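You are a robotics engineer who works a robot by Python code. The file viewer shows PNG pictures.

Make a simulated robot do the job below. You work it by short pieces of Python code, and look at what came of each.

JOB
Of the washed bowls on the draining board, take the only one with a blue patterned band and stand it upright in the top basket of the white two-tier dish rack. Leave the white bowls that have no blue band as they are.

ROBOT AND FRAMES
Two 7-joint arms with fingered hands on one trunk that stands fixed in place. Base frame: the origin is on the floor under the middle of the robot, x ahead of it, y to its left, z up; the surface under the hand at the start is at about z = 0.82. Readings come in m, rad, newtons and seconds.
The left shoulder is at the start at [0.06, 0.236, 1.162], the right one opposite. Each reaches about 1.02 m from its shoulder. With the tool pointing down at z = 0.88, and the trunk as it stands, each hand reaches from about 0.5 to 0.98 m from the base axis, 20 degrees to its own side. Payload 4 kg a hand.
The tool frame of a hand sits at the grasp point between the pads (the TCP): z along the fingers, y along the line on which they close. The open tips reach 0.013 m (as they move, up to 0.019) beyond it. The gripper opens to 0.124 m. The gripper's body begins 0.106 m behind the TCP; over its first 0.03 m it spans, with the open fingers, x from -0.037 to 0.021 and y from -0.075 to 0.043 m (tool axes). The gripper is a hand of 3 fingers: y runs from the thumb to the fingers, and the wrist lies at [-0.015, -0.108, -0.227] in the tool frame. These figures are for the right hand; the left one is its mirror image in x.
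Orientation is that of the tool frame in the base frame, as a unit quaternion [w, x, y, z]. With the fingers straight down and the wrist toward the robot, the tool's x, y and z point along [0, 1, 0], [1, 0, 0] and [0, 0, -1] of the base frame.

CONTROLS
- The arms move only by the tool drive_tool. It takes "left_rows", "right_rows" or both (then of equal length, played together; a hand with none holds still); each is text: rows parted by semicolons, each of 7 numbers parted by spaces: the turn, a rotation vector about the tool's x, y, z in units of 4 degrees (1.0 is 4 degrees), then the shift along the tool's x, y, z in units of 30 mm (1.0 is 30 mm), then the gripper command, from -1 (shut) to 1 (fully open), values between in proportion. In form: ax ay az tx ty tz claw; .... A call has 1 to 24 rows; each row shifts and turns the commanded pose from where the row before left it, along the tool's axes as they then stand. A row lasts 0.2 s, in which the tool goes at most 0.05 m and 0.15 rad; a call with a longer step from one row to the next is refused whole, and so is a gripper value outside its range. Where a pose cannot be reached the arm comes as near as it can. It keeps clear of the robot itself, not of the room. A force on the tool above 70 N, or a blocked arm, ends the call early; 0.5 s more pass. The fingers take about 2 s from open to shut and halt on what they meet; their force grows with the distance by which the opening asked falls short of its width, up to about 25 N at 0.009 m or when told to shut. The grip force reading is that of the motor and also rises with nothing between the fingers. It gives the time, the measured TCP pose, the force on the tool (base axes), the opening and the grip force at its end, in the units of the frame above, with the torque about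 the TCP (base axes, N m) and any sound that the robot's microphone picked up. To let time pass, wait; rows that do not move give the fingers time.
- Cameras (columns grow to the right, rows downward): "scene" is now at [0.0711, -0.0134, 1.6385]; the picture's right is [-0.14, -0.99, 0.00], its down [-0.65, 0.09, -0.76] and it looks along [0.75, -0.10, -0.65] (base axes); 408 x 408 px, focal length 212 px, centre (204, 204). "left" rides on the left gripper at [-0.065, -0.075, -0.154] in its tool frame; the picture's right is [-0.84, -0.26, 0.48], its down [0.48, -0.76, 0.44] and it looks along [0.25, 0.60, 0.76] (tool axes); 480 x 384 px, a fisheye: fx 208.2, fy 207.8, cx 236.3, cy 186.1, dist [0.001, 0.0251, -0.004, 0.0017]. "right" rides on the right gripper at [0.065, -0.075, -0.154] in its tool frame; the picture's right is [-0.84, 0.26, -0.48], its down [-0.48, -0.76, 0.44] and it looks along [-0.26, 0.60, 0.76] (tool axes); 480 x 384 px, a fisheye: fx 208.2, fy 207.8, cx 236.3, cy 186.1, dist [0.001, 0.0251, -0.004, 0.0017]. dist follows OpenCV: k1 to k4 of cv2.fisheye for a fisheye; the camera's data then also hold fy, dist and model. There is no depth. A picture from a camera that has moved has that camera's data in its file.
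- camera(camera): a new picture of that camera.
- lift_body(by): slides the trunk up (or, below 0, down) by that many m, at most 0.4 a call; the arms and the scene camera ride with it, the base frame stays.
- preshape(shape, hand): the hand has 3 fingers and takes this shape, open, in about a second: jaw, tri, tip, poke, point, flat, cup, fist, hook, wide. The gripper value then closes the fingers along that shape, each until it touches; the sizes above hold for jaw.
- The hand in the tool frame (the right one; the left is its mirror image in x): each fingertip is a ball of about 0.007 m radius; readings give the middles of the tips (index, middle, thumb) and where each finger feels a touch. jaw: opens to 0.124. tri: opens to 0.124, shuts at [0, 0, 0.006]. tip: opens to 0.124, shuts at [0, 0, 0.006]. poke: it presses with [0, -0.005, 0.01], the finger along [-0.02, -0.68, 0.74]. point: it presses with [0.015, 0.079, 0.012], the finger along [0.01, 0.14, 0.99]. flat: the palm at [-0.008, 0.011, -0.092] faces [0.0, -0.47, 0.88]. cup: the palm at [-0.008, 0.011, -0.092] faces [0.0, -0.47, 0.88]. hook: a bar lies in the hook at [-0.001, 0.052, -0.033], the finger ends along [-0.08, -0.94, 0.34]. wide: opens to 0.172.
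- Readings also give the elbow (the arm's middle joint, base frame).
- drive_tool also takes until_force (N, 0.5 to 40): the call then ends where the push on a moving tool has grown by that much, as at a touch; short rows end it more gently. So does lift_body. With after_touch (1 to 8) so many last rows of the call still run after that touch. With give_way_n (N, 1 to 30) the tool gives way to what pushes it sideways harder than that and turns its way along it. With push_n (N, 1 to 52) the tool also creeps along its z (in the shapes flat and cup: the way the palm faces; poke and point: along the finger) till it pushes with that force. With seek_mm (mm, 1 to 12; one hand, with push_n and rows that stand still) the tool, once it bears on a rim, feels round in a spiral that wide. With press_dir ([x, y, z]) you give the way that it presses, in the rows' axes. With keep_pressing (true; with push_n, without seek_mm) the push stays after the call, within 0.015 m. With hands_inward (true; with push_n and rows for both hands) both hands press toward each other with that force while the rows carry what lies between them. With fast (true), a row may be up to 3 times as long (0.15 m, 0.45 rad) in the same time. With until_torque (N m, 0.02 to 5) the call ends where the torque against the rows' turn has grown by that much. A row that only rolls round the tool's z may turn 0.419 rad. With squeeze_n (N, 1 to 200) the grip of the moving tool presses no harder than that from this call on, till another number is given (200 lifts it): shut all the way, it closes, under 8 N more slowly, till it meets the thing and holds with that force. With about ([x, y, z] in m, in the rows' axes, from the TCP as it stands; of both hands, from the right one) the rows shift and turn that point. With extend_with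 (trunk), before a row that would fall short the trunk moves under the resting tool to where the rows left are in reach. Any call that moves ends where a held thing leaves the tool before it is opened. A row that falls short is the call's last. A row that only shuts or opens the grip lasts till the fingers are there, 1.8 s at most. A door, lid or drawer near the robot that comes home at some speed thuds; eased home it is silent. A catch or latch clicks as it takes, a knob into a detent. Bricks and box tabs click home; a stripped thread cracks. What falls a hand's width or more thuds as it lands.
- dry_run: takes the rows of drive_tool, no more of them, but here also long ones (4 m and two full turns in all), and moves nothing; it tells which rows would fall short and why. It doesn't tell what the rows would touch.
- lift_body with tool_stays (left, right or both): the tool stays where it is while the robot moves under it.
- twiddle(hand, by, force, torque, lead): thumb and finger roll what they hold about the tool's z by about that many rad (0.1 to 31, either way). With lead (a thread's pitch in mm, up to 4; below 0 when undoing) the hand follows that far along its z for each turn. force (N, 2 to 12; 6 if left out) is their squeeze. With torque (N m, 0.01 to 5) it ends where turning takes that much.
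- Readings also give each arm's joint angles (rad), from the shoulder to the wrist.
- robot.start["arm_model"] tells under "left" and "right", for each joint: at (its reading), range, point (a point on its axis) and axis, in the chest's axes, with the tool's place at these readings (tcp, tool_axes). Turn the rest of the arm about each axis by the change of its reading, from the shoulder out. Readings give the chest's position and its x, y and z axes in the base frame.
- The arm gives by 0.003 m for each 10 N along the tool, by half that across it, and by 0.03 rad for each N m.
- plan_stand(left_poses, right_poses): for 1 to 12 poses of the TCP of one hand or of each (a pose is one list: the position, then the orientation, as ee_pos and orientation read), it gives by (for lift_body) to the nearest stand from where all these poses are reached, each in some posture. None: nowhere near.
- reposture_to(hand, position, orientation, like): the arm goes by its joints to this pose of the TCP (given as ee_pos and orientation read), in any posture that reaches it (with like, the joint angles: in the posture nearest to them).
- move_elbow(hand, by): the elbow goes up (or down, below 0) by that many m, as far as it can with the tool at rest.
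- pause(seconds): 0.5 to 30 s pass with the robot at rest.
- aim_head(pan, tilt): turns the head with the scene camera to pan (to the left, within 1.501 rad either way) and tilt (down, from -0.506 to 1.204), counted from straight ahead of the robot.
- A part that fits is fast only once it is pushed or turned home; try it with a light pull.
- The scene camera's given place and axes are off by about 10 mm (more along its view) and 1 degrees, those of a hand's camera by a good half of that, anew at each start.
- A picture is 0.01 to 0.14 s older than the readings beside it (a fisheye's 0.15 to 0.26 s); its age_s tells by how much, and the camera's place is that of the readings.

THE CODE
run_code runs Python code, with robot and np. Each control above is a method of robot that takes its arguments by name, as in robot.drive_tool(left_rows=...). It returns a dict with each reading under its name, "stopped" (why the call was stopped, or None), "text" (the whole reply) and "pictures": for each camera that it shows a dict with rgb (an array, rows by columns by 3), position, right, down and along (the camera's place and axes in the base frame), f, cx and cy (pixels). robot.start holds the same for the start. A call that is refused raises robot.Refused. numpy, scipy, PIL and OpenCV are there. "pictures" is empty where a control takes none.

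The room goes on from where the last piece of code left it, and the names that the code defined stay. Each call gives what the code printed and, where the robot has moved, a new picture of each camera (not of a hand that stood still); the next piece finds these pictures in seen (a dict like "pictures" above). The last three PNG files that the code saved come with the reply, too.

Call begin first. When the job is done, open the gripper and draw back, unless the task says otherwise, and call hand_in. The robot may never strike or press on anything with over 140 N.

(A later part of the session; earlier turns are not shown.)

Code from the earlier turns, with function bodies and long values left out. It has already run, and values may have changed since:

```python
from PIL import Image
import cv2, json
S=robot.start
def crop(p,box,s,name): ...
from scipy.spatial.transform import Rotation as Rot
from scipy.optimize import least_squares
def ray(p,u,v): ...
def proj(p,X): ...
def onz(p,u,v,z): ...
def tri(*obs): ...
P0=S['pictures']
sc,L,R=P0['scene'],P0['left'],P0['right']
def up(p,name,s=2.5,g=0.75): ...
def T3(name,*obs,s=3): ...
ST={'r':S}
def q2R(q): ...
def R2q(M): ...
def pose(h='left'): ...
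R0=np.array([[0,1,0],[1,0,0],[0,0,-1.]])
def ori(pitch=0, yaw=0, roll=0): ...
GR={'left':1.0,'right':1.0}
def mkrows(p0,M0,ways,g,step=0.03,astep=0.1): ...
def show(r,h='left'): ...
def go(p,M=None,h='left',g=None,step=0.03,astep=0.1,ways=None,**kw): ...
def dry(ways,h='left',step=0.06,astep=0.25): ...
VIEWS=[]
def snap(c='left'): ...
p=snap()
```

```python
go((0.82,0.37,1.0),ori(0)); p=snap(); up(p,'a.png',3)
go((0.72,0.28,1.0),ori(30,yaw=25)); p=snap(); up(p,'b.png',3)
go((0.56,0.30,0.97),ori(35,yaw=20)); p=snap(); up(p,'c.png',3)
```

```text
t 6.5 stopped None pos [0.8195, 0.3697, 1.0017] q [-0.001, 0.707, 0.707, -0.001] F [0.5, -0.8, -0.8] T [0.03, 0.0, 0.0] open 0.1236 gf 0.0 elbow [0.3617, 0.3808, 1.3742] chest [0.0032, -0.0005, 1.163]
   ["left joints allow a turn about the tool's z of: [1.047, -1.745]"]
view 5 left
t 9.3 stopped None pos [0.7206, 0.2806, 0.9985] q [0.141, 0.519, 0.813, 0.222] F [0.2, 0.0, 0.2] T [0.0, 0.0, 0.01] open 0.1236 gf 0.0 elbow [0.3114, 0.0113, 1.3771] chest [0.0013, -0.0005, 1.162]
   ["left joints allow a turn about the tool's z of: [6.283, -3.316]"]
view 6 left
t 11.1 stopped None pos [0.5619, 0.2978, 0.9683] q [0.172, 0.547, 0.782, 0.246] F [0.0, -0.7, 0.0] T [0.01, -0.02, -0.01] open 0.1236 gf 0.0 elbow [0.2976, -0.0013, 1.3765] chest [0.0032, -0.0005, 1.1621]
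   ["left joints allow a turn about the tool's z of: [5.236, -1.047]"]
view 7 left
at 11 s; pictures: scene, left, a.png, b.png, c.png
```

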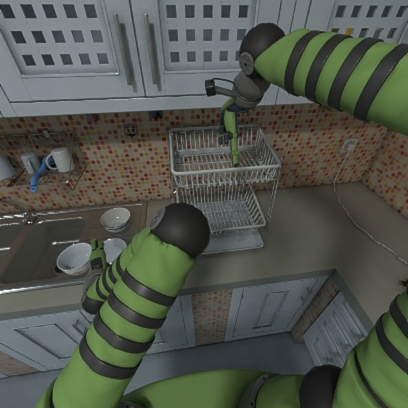

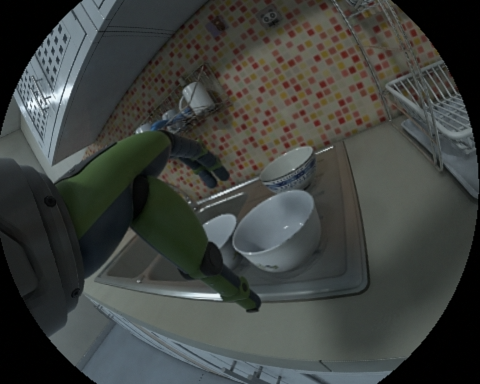

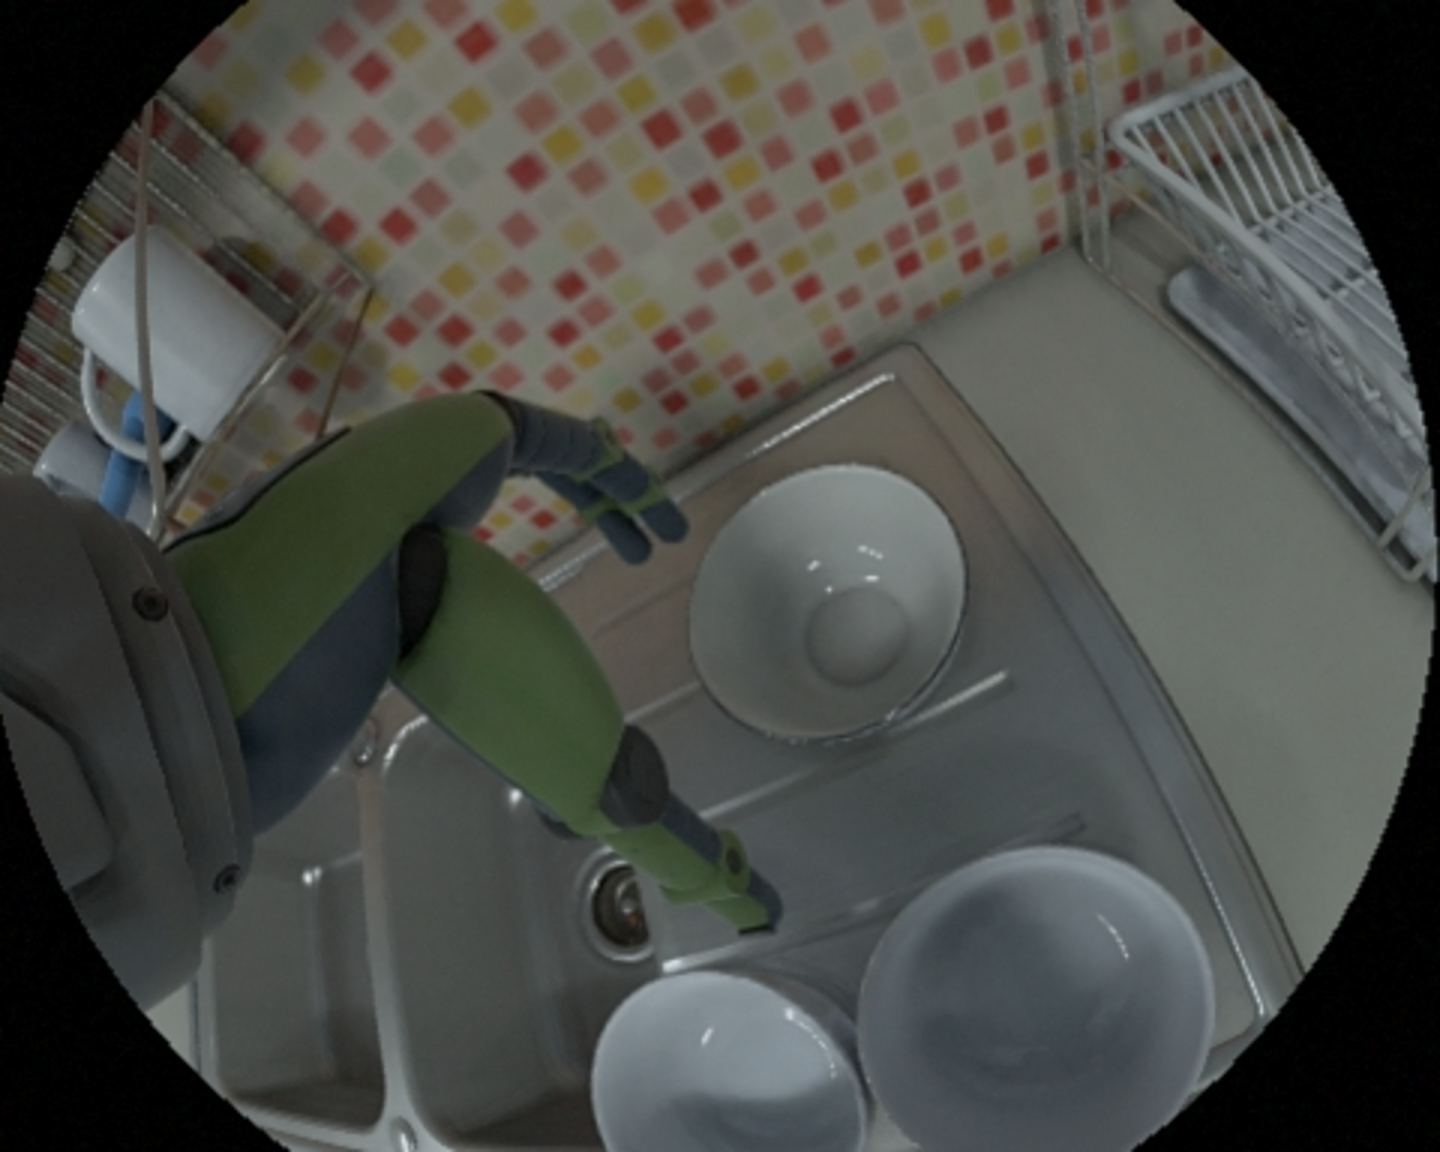

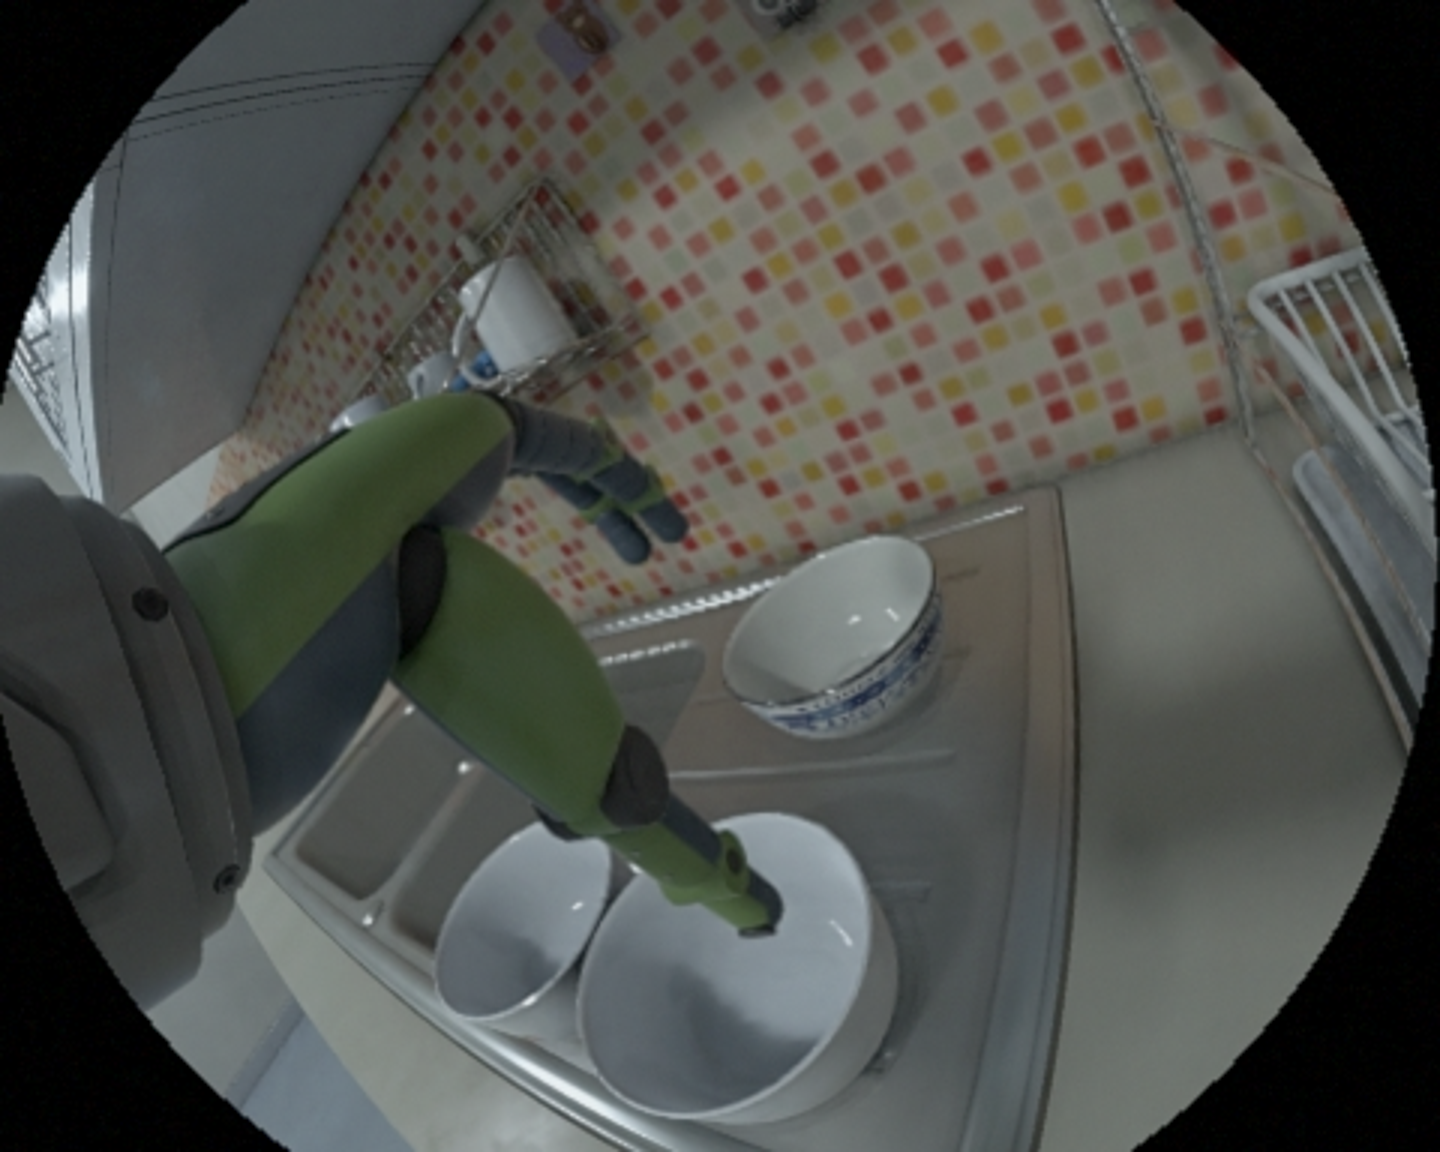

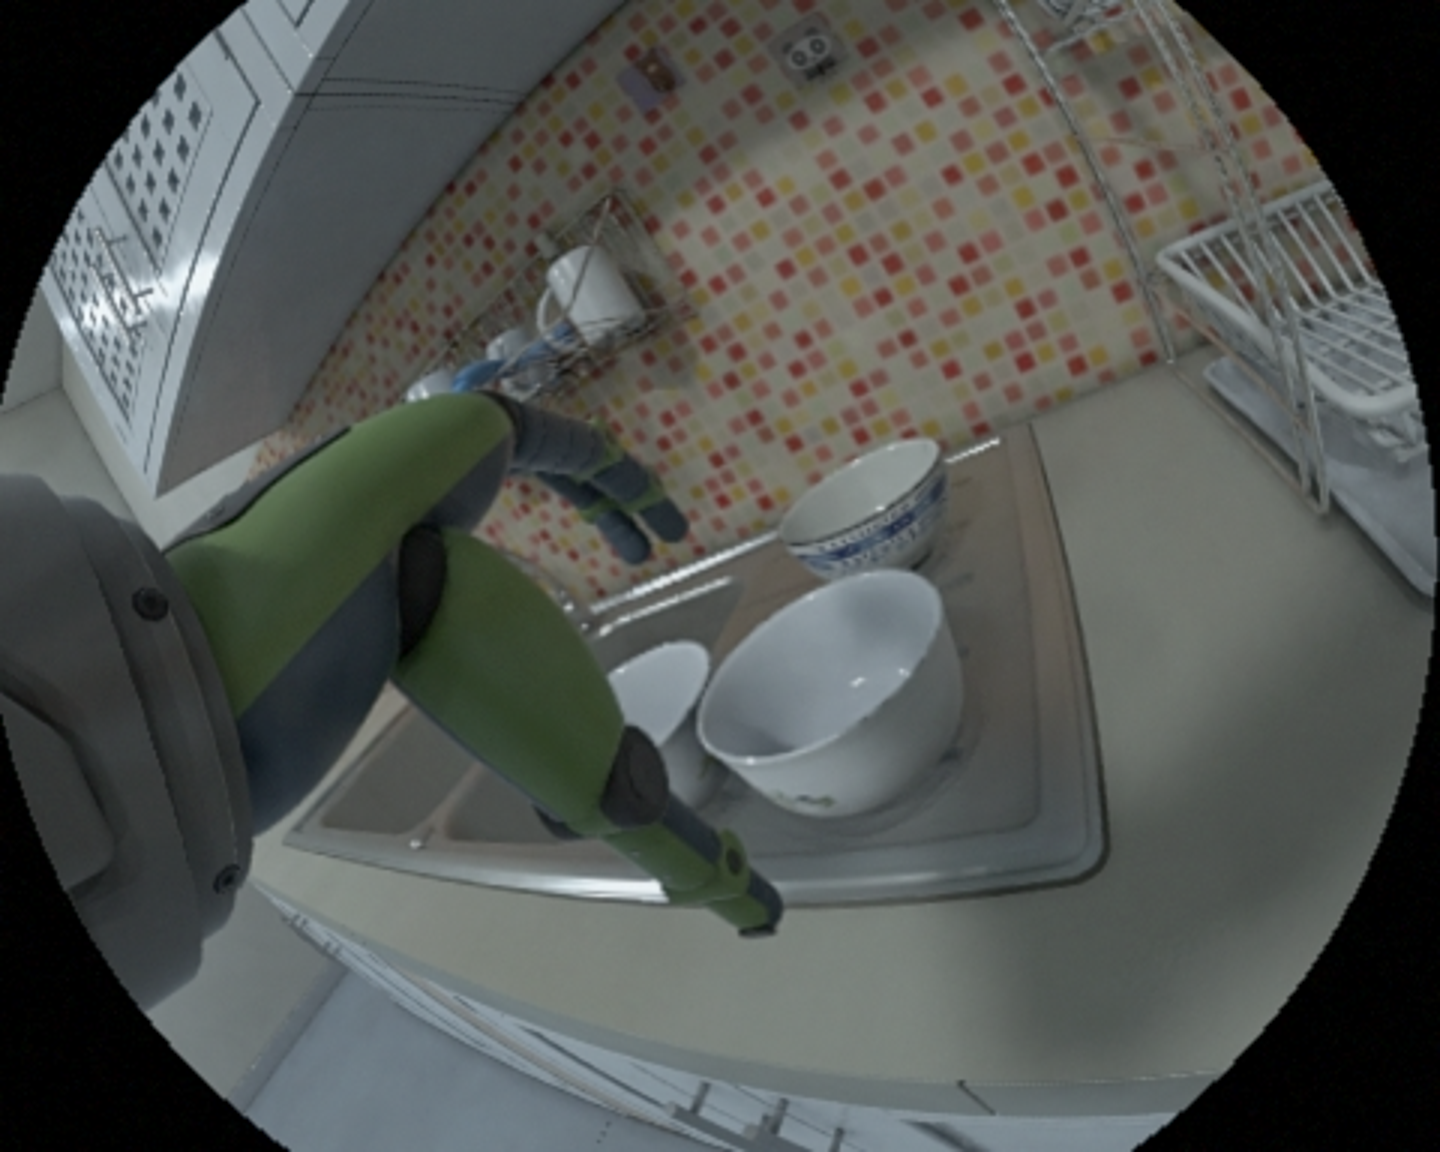

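```python
go((0.58,0.26,1.15),ori(20,yaw=0))
go((0.62,0.14,1.22),ori(40,yaw=-25)); p=snap(); up(p,'a.png',3)
go((0.66,0.10,1.32),ori(35,yaw=-40)); p=snap(); up(p,'b.png',3)
```

```text
t 13.2 stopped None pos [0.5813, 0.2617, 1.1509] q [0.123, 0.696, 0.697, 0.123] F [-0.4, -1.2, -0.1] T [-0.01, 0.0, -0.02] open 0.1236 gf 0.0 elbow [0.1135, 0.2097, 1.559] chest [0.0007, -0.0008, 1.1616]
   ["left joints allow a turn about the tool's z of: [0.349, -4.014]"]
t 15.0 stopped None pos [0.6185, 0.1396, 1.2203] q [0.289, 0.793, 0.505, 0.181] F [0.0, -0.2, -0.2] T [-0.02, 0.01, -0.03] open 0.1236 gf 0.0 elbow [0.1233, 0.229, 1.5563] chest [0.0015, -0.0007, 1.1622]
   ["left joints allow a turn about the tool's z of: [5.585, -4.363]"]
view 8 left
t 16.5 stopped None pos [0.6606, 0.102, 1.3202] q [0.271, 0.864, 0.405, 0.128] F [-0.5, -1.0, -0.1] T [0.02, -0.01, -0.01] open 0.1236 gf 0.0 elbow [0.1425, 0.2541, 1.5538] chest [0.0017, -0.0005, 1.1605]
   ["left joints allow a turn about the tool's z of: [5.411, -0.698]"]
view 9 left
at 16 s; pictures: scene, left, a.png, b.png
```

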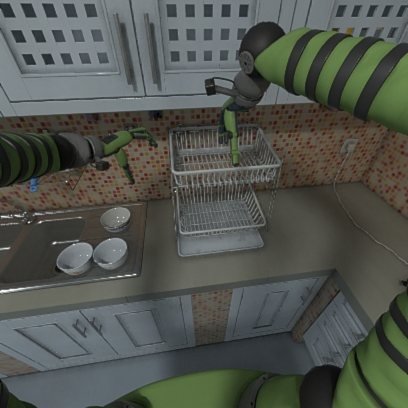

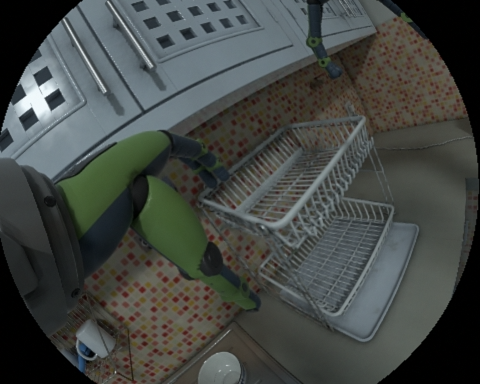

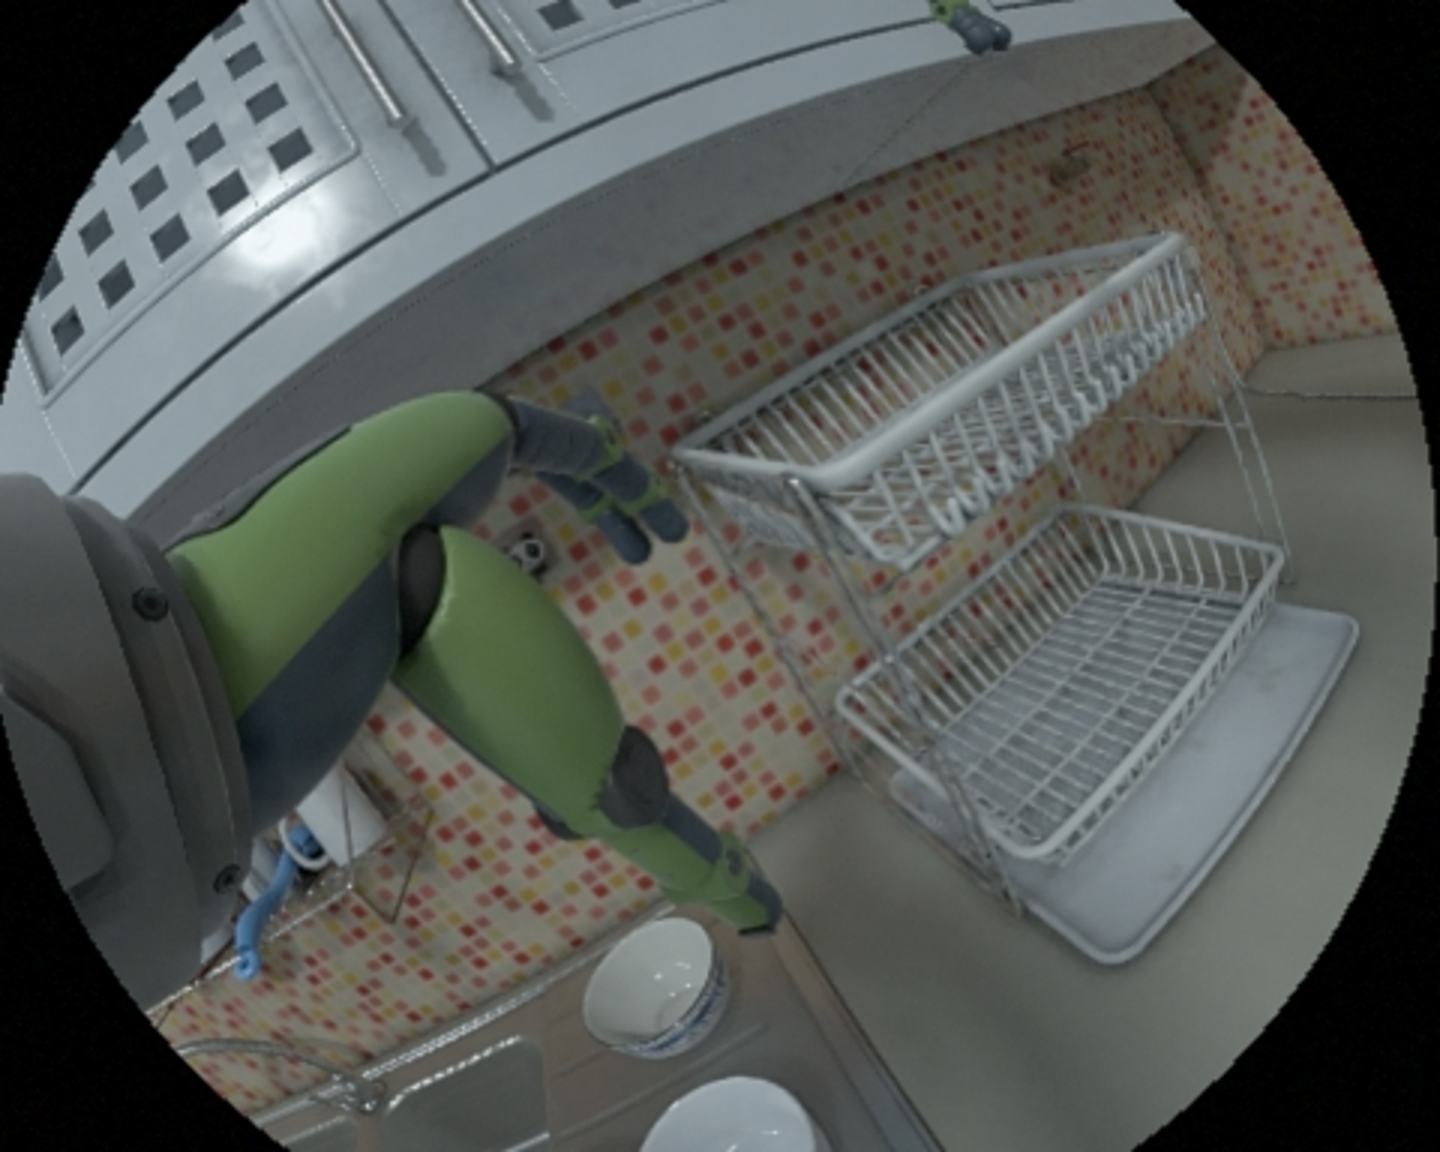

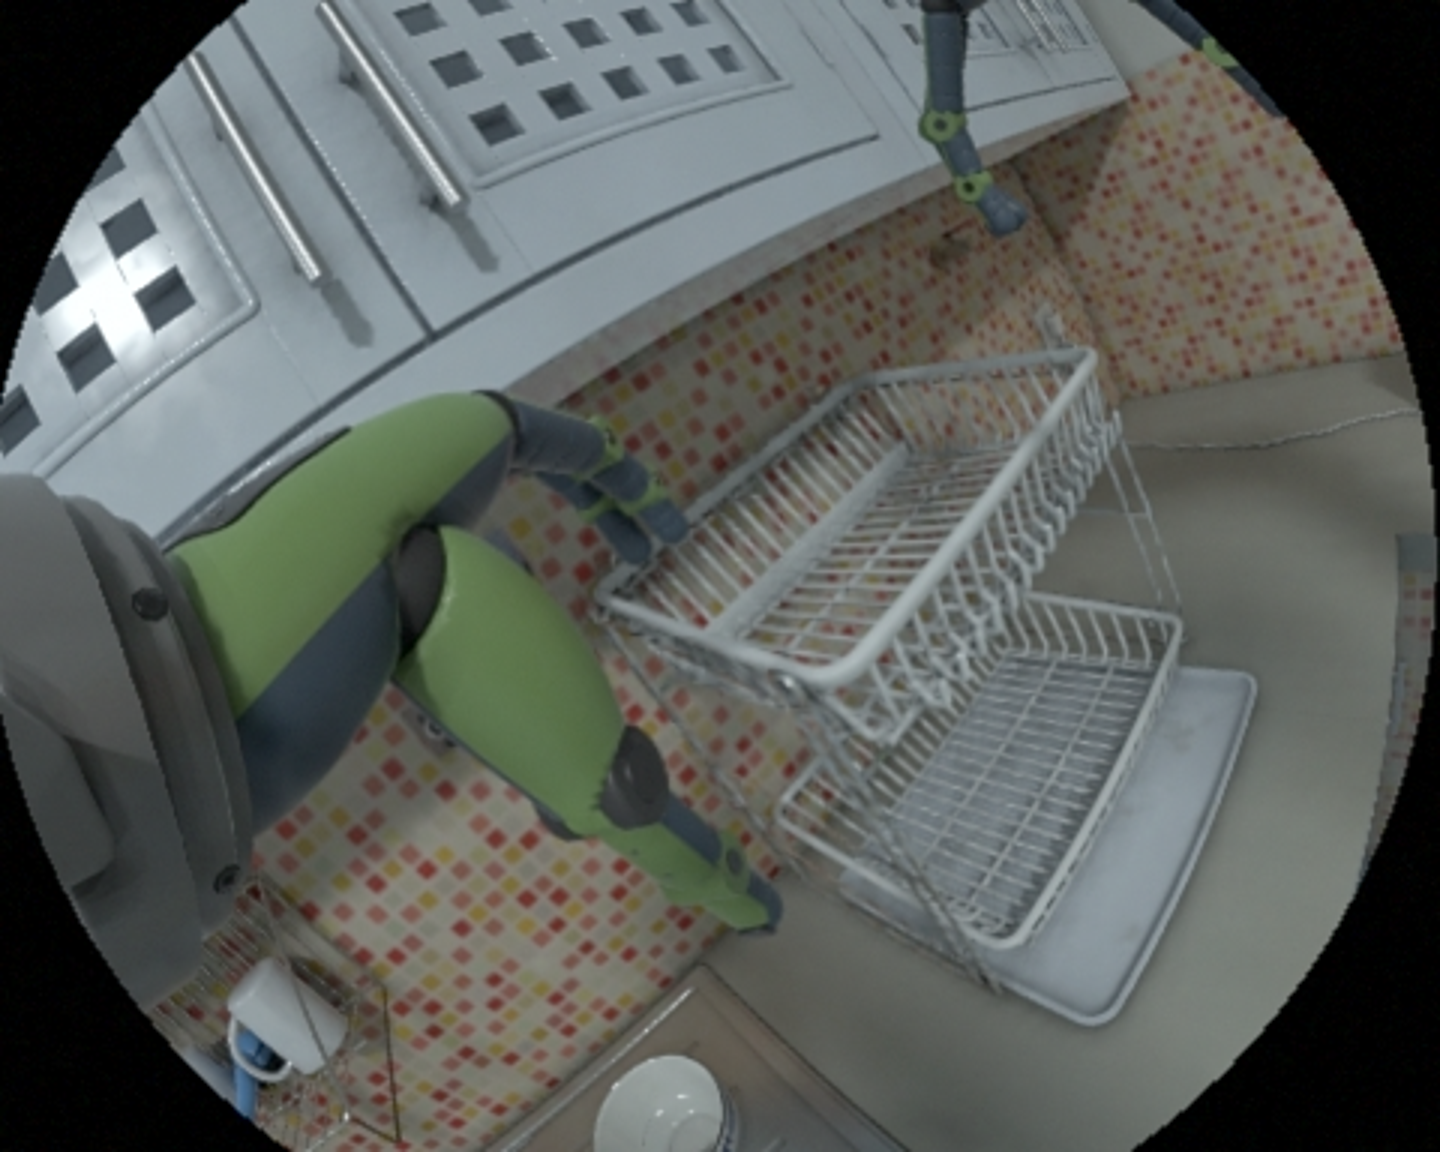

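```python
# hand mask for the left camera
def mask_for(p):
    h,w=p['rgb'].shape[:2]; m=np.full((h,w),255,np.uint8)
    if p['cam']=='left':
        poly=np.array([(0,460),(170,520),(340,400),(500,375),(620,410),(705,520),(660,580),(590,560),(620,700),(690,760),(800,910),(770,955),(650,910),(520,830),(400,710),(270,850),(250,930),(140,1030),(0,1030)])/3
        cv2.fillPoly(m,[poly.astype(np.int32)],0)
    if p['cam']=='right':
        poly=np.array([(0,460),(170,520),(340,380),(500,355),(660,400),(745,520),(700,580),(620,590),(680,700),(740,760),(850,910),(820,965),(650,910),(520,830),(400,710),(270,880),(250,980),(140,1100),(0,1100)])/3
        poly[:,0]=480-poly[:,0]; cv2.fillPoly(m,[poly.astype(np.int32)],0)
    if p['cam']!='scene':
        yy,xx=np.mgrid[:h,:w]; m[np.hypot(xx-238,yy-188)>228]=0
    return m
res=0.002; ys=np.arange(0.9,-0.9,-res); zs=np.arange(1.45,0.8,-res)
def rect(p,x0):
    Y,Z=np.meshgrid(ys,zs); X=np.c_[np.full(Y.size,x0),Y.ravel(),Z.ravel()]
    uv=proj(p,X).reshape(Y.shape+(2,)).astype(np.float32)
    im=cv2.remap(p['rgb'],uv[...,0],uv[...,1],cv2.INTER_CUBIC)
    m=cv2.remap(mask_for(p),uv[...,0],uv[...,1],cv2.INTER_NEAREST)
    return im,m,uv
sift=cv2.SIFT_create(contrastThreshold=0.015)
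FE=[]
for p in VIEWS:
    im,m,uv=rect(p,1.09)
    g=im[...,1].astype(np.float32); g=g/(cv2.GaussianBlur(g,(0,0),20)+5); g=np.clip(g*128,0,255).astype(np.uint8)
    k,d=sift.detectAndCompute(g,cv2.erode(m,np.ones((15,15))))
    pts=np.array([q.pt for q in k]); 
    u=np.c_[[cv2.remap(uv[...,c],pts[:,:1].astype(np.float32),pts[:,1:].astype(np.float32),cv2.INTER_LINEAR).ravel() for c in (0,1)]].T
    FE.append((pts,d,u))
bf=cv2.BFMatcher(); MT=[]
for i in range(len(VIEWS)):
    for j in range(i+1,len(VIEWS)):
        mm=[a for a,b in bf.knnMatch(FE[i][1],FE[j][1],k=2) if a.distance<0.7*b.distance and np.linalg.norm(FE[i][0][a.queryIdx]-FE[j][0][a.trainIdx])<25]
        if len(mm)<12: continue
        A=np.float32([FE[i][0][a.queryIdx] for a in mm]); B=np.float32([FE[j][0][a.trainIdx] for a in mm])
        H,inl=cv2.findHomography(A,B,cv2.RANSAC,1.5)
        mm=[a for a,k in zip(mm,inl.ravel()) if k]
        if len(mm)>=12:
            mm=mm[::max(1,len(mm)//40)]
            MT.append((i,j,np.array([FE[i][2][a.queryIdx] for a in mm]),np.array([FE[j][2][a.trainIdx] for a in mm])))
print([(i,j,len(a)) for i,j,a,b in MT])
def corr(p,c):
    q=dict(p); B=np.c_[p['right'],p['down'],p['along']]
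    U,_,Vt=np.linalg.svd(B); B=U@Vt
    B2=B@Rot.from_rotvec(c[:3]).as_matrix()
    q['right'],q['down'],q['along']=B2.T; q['position']=p['position']+B@c[3:6]; return q
def rays(p,uv):
    if p.get('model')=='fisheye':
        x=(uv[:,0]-p['cx'])/p['f']; y=(uv[:,1]-p['cy'])/p['fy']; td=np.hypot(x,y); k=p['dist']; t=td.copy()
        for i in range(6):
            t-=(t*(1+k[0]*t**2+k[1]*t**4+k[2]*t**6+k[3]*t**8)-td)/(1+3*k[0]*t**2+5*k[1]*t**4+7*k[2]*t**6+9*k[3]*t**8)
        s=np.sin(t)/td; d=np.c_[x*s,y*s,np.cos(t)]
    else: d=np.c_[(uv[:,0]-p['cx'])/p['f'],(uv[:,1]-p['cy'])/p['f'],np.ones(len(uv))]
    w=d@np.array([p['right'],p['down'],p['along']]); return w/np.linalg.norm(w,axis=1)[:,None]
ci={'scene':0,'left':1,'right':2}; NV=len(VIEWS)
def cams(x): return [corr(p,x[6*ci[p['cam']]:6*ci[p['cam']]+6]+x[21+6*i:27+6*i]) for i,p in enumerate(VIEWS[:NV])]
def fun(x):
    V=cams(x); n=np.array([1,x[19],x[20]]); d0=x[18]+x[20]*1.1; out=[]
    for i,j,a,b in MT:
        d=rays(V[i],a); o=V[i]['position']; X=o+d*((d0-o@n)/(d@n))[:,None]
        out.append((proj(V[j],X)-b).ravel()/0.6)
    out.append(x[:18]/np.array([.015]*3+[.01]*3+([.009]*3+[.006]*3)*2)); out.append([x[20]/0.003])
    out.append(x[21:]/np.tile([.0015]*3+[.0005]*3,NV))
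    return np.concatenate(out)
x0=np.zeros(21+6*NV); x0[18]=1.09
sol=least_squares(fun,x0,loss='soft_l1',x_scale=0.01)
print(np.std(fun(x0)),np.std(sol.fun),sol.x[:18].reshape(3,6),sol.x[18:21]); print(sol.x[21:].reshape(-1,6))
CC={c:sol.x[6*i:6*i+6] for c,i in ci.items()}; V=cams(sol.x)
```

```text
[(0, 1, 47), (0, 2, 49), (0, 3, 43), (0, 4, 42), (0, 5, 55), (0, 6, 54), (0, 7, 46), (0, 8, 37), (0, 9, 78), (1, 2, 44), (1, 3, 43), (1, 4, 41), (1, 5, 69), (1, 6, 51), (1, 7, 41), (1, 8, 33), (1, 9, 42), (2, 3, 43), (2, 4, 49), (2, 5, 57), (2, 6, 41), (2, 7, 48), (2, 8, 22), (2, 9, 47), (3, 4, 50), (3, 5, 48), (3, 6, 45), (3, 7, 44), (3, 8, 68), (3, 9, 47), (4, 5, 44), (4, 6, 41), (4, 7, 43), (4, 8, 38), (4, 9, 46), (5, 6, 42), (5, 7, 42), (5, 8, 32), (5, 9, 57), (6, 7, 43), (6, 8, 43), (6, 9, 47), (7, 8, 51), (7, 9, 47), (8, 9, 42)]
6.694441852800052 0.40674346768439057 [[ 0.0076  0.0006  0.0068  0.0011  0.0093 -0.0327]
 [-0.0044 -0.0018 -0.0001  0.0084 -0.0005 -0.0151]
 [-0.0009 -0.0056  0.0023  0.0034  0.0072 -0.0082]] [ 1.0994 -0.0019 -0.0013]
[[ 0.0001  0.      0.0001  0.      0.     -0.    ]
 [ 0.0006  0.0006  0.0005  0.     -0.     -0.0015]
 [-0.     -0.0001  0.0001  0.      0.     -0.    ]
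 [ 0.0013  0.0005 -0.0009  0.0002 -0.0002  0.0006]
 [-0.0017  0.0006  0.0007  0.0006  0.0004 -0.0013]
 [-0.002   0.0012  0.0005 -0.     -0.0007  0.0004]
 [-0.0002 -0.0005 -0.0004 -0.0002  0.      0.0002]
 [ 0.0028 -0.0008 -0.0005 -0.0002 -0.0003  0.    ]
 [-0.0115 -0.0035 -0.0003 -0.0005  0.0002 -0.0007]
 [ 0.0014 -0.0001  0.0002  0.0001  0.0005  0.0007]]
at 16 s; pictures: none, as the robot has not moved
```

```python
p0,M0=np.array(S['left_ee_pos']),q2R(S['left_orientation'])
tips=p0+np.array(S['left_fingertips'])@M0.T
print((proj(VIEWS[1],tips)+.5)*3,(proj(V[1],tips)+.5)*3)
def T3(name,*obs,s=3):
    X,r=tri(*[(V[i],u/s-.5,v/s-.5) for i,u,v in obs]); print(name,X,r); return X
T3('top FL',(0,522,518),(1,968,302),(2,458,402),(8,822,478),(9,830,678))
T3('top BL',(0,513,392),(1,785,130),(2,638,190),(8,675,455),(9,603,595))
T3('top BR',(0,770,374),(8,965,281),(9,862,381))
T3('top FR',(0,841,492),(8,1178,238),(9,1088,354))
T3('door gap',(0,438,290),(8,495,168),(9,433,336))
T3('handleL',(0,388,253),(8,398,122),(9,316,280))
T3('handleR',(0,466,250),(8,511,68),(9,456,205))
T3('door corner',(2,1146,406),(9,877,135))
T3('floor BL',(0,535,465),(1,875,207),(2,612,300))
T3('floor BR',(0,765,450),(1,1125,85),(9,905,455))
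T3('floor FL',(8,903,566),(9,885,738),(1,1000,362))
T3('tray FL',(0,540,768),(1,1055,631),(2,361,678),(8,1112,964),(9,1098,1024))
T3('sink BR',(0,442,606),(1,790,450),(2,421,370),(4,863,336),(5,910,341),(6,1057,487))
def pl(p,u,v,x): 
    o,d=ray(p,u/3-.5,v/3-.5); return o+d*(x-o[0])/d[0]
for i,u,v in [(0,400,331),(0,620,322),(1,600,130),(2,700,145),(8,600,183),(8,800,100),(8,400,295),(9,700,272),(9,850,203),(7,200,330)]:
    print(i,[pl(V[i],u,v,x) for x in (0.76,0.78,0.8)])
def rimfit(obs,x0):
    def f(x):
        out=[]
        for i,pts in obs:
            a=np.linspace(0,2*np.pi,1500); C=np.c_[x[0]+x[3]*np.cos(a),x[1]+x[3]*np.sin(a),np.full_like(a,x[2])]
            uv=proj(V[i],C)
            for u,v in pts:
                q=np.array([u/3-.5,v/3-.5]); k=np.argmin(np.linalg.norm(uv[:-1]-q,axis=1)); t=uv[k+1]-uv[k]; t/=np.linalg.norm(t)
                out.append(t[0]*(q-uv[k])[1]-t[1]*(q-uv[k])[0])
        return np.array(out)
    s=least_squares(f,x0,x_scale=0.01); print(s.x,np.std(s.fun)); return s.x
B=rimfit([(4,[(810,423),(693,535),(884,490),(760,607),(730,462),(860,445)]),(5,[(845,464),(689,620),(967,580),(810,741),(740,510),(930,497),(720,700)]),(6,[(885,535),(723,668),(935,570),(780,703),(790,573),(880,660)]),(7,[(915,438),(779,528),(943,455),(840,467),(880,510)])],[.9,.34,.88,.065])
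W1=rimfit([(4,[(945,661),(810,795),(1061,775),(930,914)]),(5,[(1055,846),(858,1020),(1214,1000)]),(6,[(770,813),(579,990),(870,900),(690,1117)]),(7,[(885,568),(698,720),(944,610),(760,762)])],[.69,.32,.89,.065])
W2=rimfit([(4,[(715,772),(615,890),(822,885),(720,996)]),(5,[(705,972),(593,1085),(865,1110)]),(6,[(435,970),(480,1020),(610,870)]),(7,[(685,641),(710,660)])],[.67,.45,.89,.065])
T3('inner bottom',(4,815,550),(5,856,636))
```

```text
[[687.4531 519.8457]
 [648.5196 546.1887]
 [788.059  927.4176]] [[667.6811 521.66  ]
 [631.9368 546.1392]
 [751.6563 895.6552]]
top FL [0.7501 0.0094 1.2192] [array([-0.2, -0.2]), array([-0.9,  0.3]), array([-0.4, -1.5]), array([ 2.9, -0.1]), array([ 0.5, -0.2])]
top BL [1.0549 0.0091 1.2642] [array([-0.1,  0.2]), array([-0.7,  0.8]), array([ 0.3, -0.5]), array([ 1.4, -1. ]), array([-0.6,  0.2])]
top BR [ 1.0507 -0.4189  1.2654] [array([0.5, 1.3]), array([-1.3, -0.3]), array([-0.4, -0.4])]
top FR [ 0.7486 -0.4213  1.2188] [array([0.2, 0.3]), array([-1.1,  0. ]), array([ 0.5, -0.2])]
door gap [0.7775 0.0689 1.4825] [array([-0. , -0.1]), array([-0.5,  0.2]), array([ 0.7, -0.2])]
handleL [0.7447 0.1065 1.5239] [array([-0.2, -0.1]), array([-0.3,  0.1]), array([ 0.9, -0.2])]
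handleR [0.7468 0.0341 1.5244] [array([-0.5, -0.4]), array([-0., -0.]), array([1.1, 0.1])]
door corner [ 0.7813 -0.3232  1.4835] [array([ 0.2, -0.7]), array([0.5, 0.1])]
floor BL [ 0.9907 -0.0238  1.1713] [array([ 1.7, -0.7]), array([-1.2,  0.4]), array([-2. ,  0.1])]
floor BR [ 1.0465 -0.4237  1.1415] [array([-0.3, -0.7]), array([-0.5, -1.2]), array([1.7, 1.2])]
floor FL [ 0.7543 -0.0051  1.1487] [array([-0.2, -0.3]), array([2.5, 0.6]), array([-1.6, -1. ])]
tray FL [0.649  0.0221 0.8266] [array([0.1, 0. ]), array([-0.7,  0.2]), array([-0. , -0.4]), array([ 0.7, -0.1]), array([ 0.5, -0.5])]
sink BR [1.0864 0.1998 0.8199] [array([ 0.1, -0.3]), array([-0.2,  0.1]), array([0.1, 0.3]), array([0.1, 0.5]), array([0. , 0.3]), array([-0.4, -0.5])]
0 [array([0.76  , 0.1127, 1.4489]), array([0.78  , 0.1161, 1.4432]), array([0.8   , 0.1195, 1.4376])]
0 [array([ 0.76  , -0.1194,  1.4475]), array([ 0.78  , -0.1225,  1.4418]), array([ 0.8   , -0.1255,  1.436 ])]
1 [array([0.76  , 0.1494, 1.4368]), array([0.78  , 0.15  , 1.4321]), array([0.8   , 0.1506, 1.4274])]
2 [array([ 0.76  , -0.0555,  1.4453]), array([ 0.78  , -0.0532,  1.438 ]), array([ 0.8   , -0.0508,  1.4306])]
8 [array([0.76  , 0.0261, 1.4327]), array([0.78  , 0.019 , 1.4414]), array([0.8   , 0.0118, 1.4501])]
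8 [array([ 0.76  , -0.123 ,  1.4339]), array([ 0.78  , -0.1393,  1.4427]), array([ 0.8   , -0.1555,  1.4514])]
8 [array([0.76  , 0.1531, 1.4332]), array([0.78  , 0.1537, 1.442 ]), array([0.8   , 0.1542, 1.4507])]
9 [array([ 0.76 , -0.066,  1.44 ]), array([ 0.78  , -0.0816,  1.4426]), array([ 0.8   , -0.0972,  1.4453])]
9 [array([ 0.76  , -0.2098,  1.4378]), array([ 0.78  , -0.2359,  1.4403]), array([ 0.8   , -0.262 ,  1.4428])]
7 [array([0.76  , 0.7941, 1.4107]), array([0.78  , 0.8325, 1.4328]), array([0.8   , 0.8708, 1.4548])]
[0.8894 0.3367 0.896  0.0744] 0.5751606899342379
[0.6718 0.3218 0.8969 0.0706] 0.40127341162372404
[0.6666 0.467  0.8965 0.0704] 0.3793875469140205
inner bottom [0.8903 0.3377 0.8269] [array([-0.1,  0. ]), array([ 0.1, -0. ])]
at 16 s; pictures: none, as the robot has not moved
```

```python
def snap(c='left',wait=0.6):
    if wait: ST['r']=robot.pause(seconds=wait)
    r=robot.camera(camera=c); p=r['pictures'][c]; p['cam']=c; VIEWS.append(p); V.append(corr(p,CC[c])); print('view',len(VIEWS)-1,c); return V[-1]
r=robot.aim_head(pan=-1.0,tilt=0.5); p=snap('scene'); up(p,'a.png',2)
r=robot.aim_head(pan=0.0,tilt=0.6); ST['r']=r
print(pose('right'))
```

```text
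view 10 scene
(array([ 0.5646, -0.1489,  1.3896]), array([[ 0.    ,  1.    , -0.0028],
       [ 1.    ,  0.    ,  0.    ],
       [ 0.    , -0.0028, -1.    ]]))
at 20 s; pictures: scene, a.png
```

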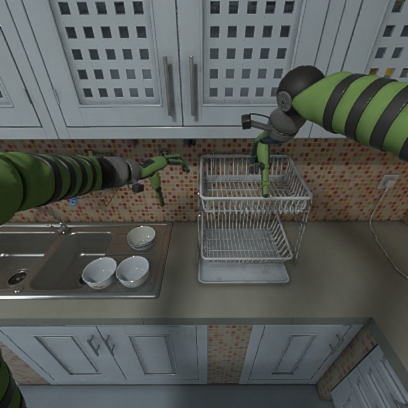

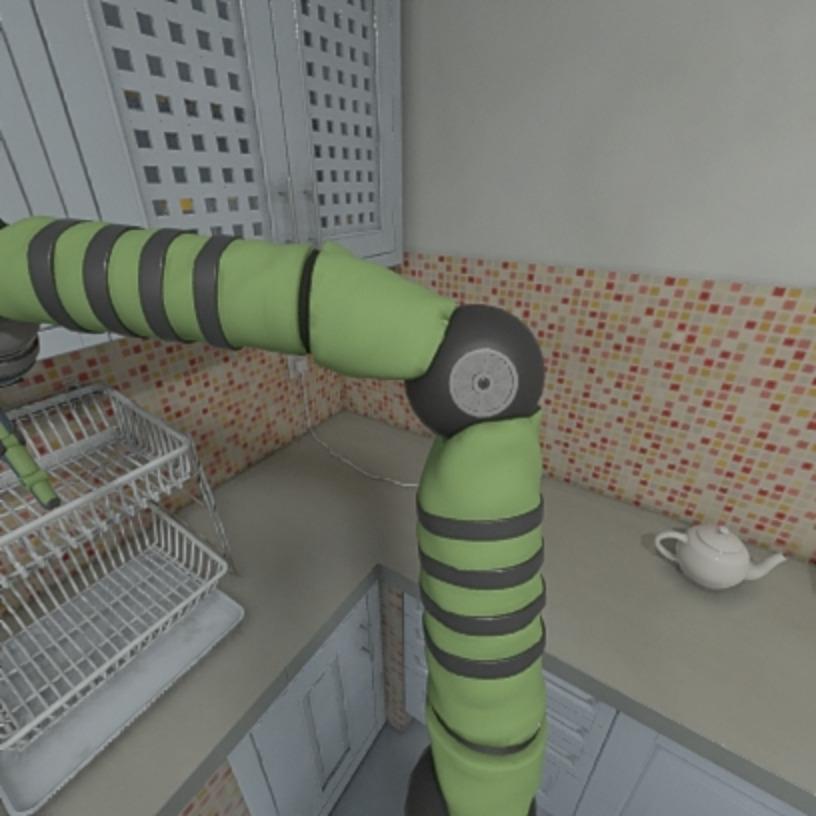

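```python
dry([((0.65,-0.24,1.31),ori(5)),((0.64,-0.48,1.27),ori(20,yaw=45))],h='right')
go((0.65,-0.24,1.31),ori(5),h='right'); p=snap('right'); up(p,'a.png',3)
go((0.64,-0.48,1.27),ori(20,yaw=45),h='right'); p=snap('right'); up(p,'b.png',3)
p=snap('scene'); crop(p,(180,130,330,240),8,'c.png')
```

```text
8 every row is in reach
right fingertips at the last pose, as now bent (base frame): [[0.68, -0.427, 1.29], [0.692, -0.439, 1.29], [0.594, -0.525, 1.246]]
t 22.3 stopped None pos [0.6506, -0.2394, 1.3069] q [0.031, 0.707, 0.706, 0.031] F [0.9, 0.6, 0.0] T [-0.02, -0.04, 0.03] open 0.1239 gf 0.0 elbow [0.1563, -0.348, 1.5334] chest [0.0019, -0.0007, 1.1605]
   ["right joints allow a turn about the tool's z of: [2.094, -2.094]"]
view 11 right
t 25.4 stopped None pos [0.6371, -0.4802, 1.2731] q [0.067, 0.378, 0.909, 0.163] F [0.0, -0.4, -0.7] T [0.02, 0.0, 0.01] open 0.1239 gf 0.1 elbow [0.1925, -0.4335, 1.4783] chest [0.0015, -0.0011, 1.1619]
   ["right joints allow a turn about the tool's z of: [3.491, -1.047]"]
view 12 right
view 13 scene
at 27 s; pictures: scene, right, a.png, b.png, c.png
```

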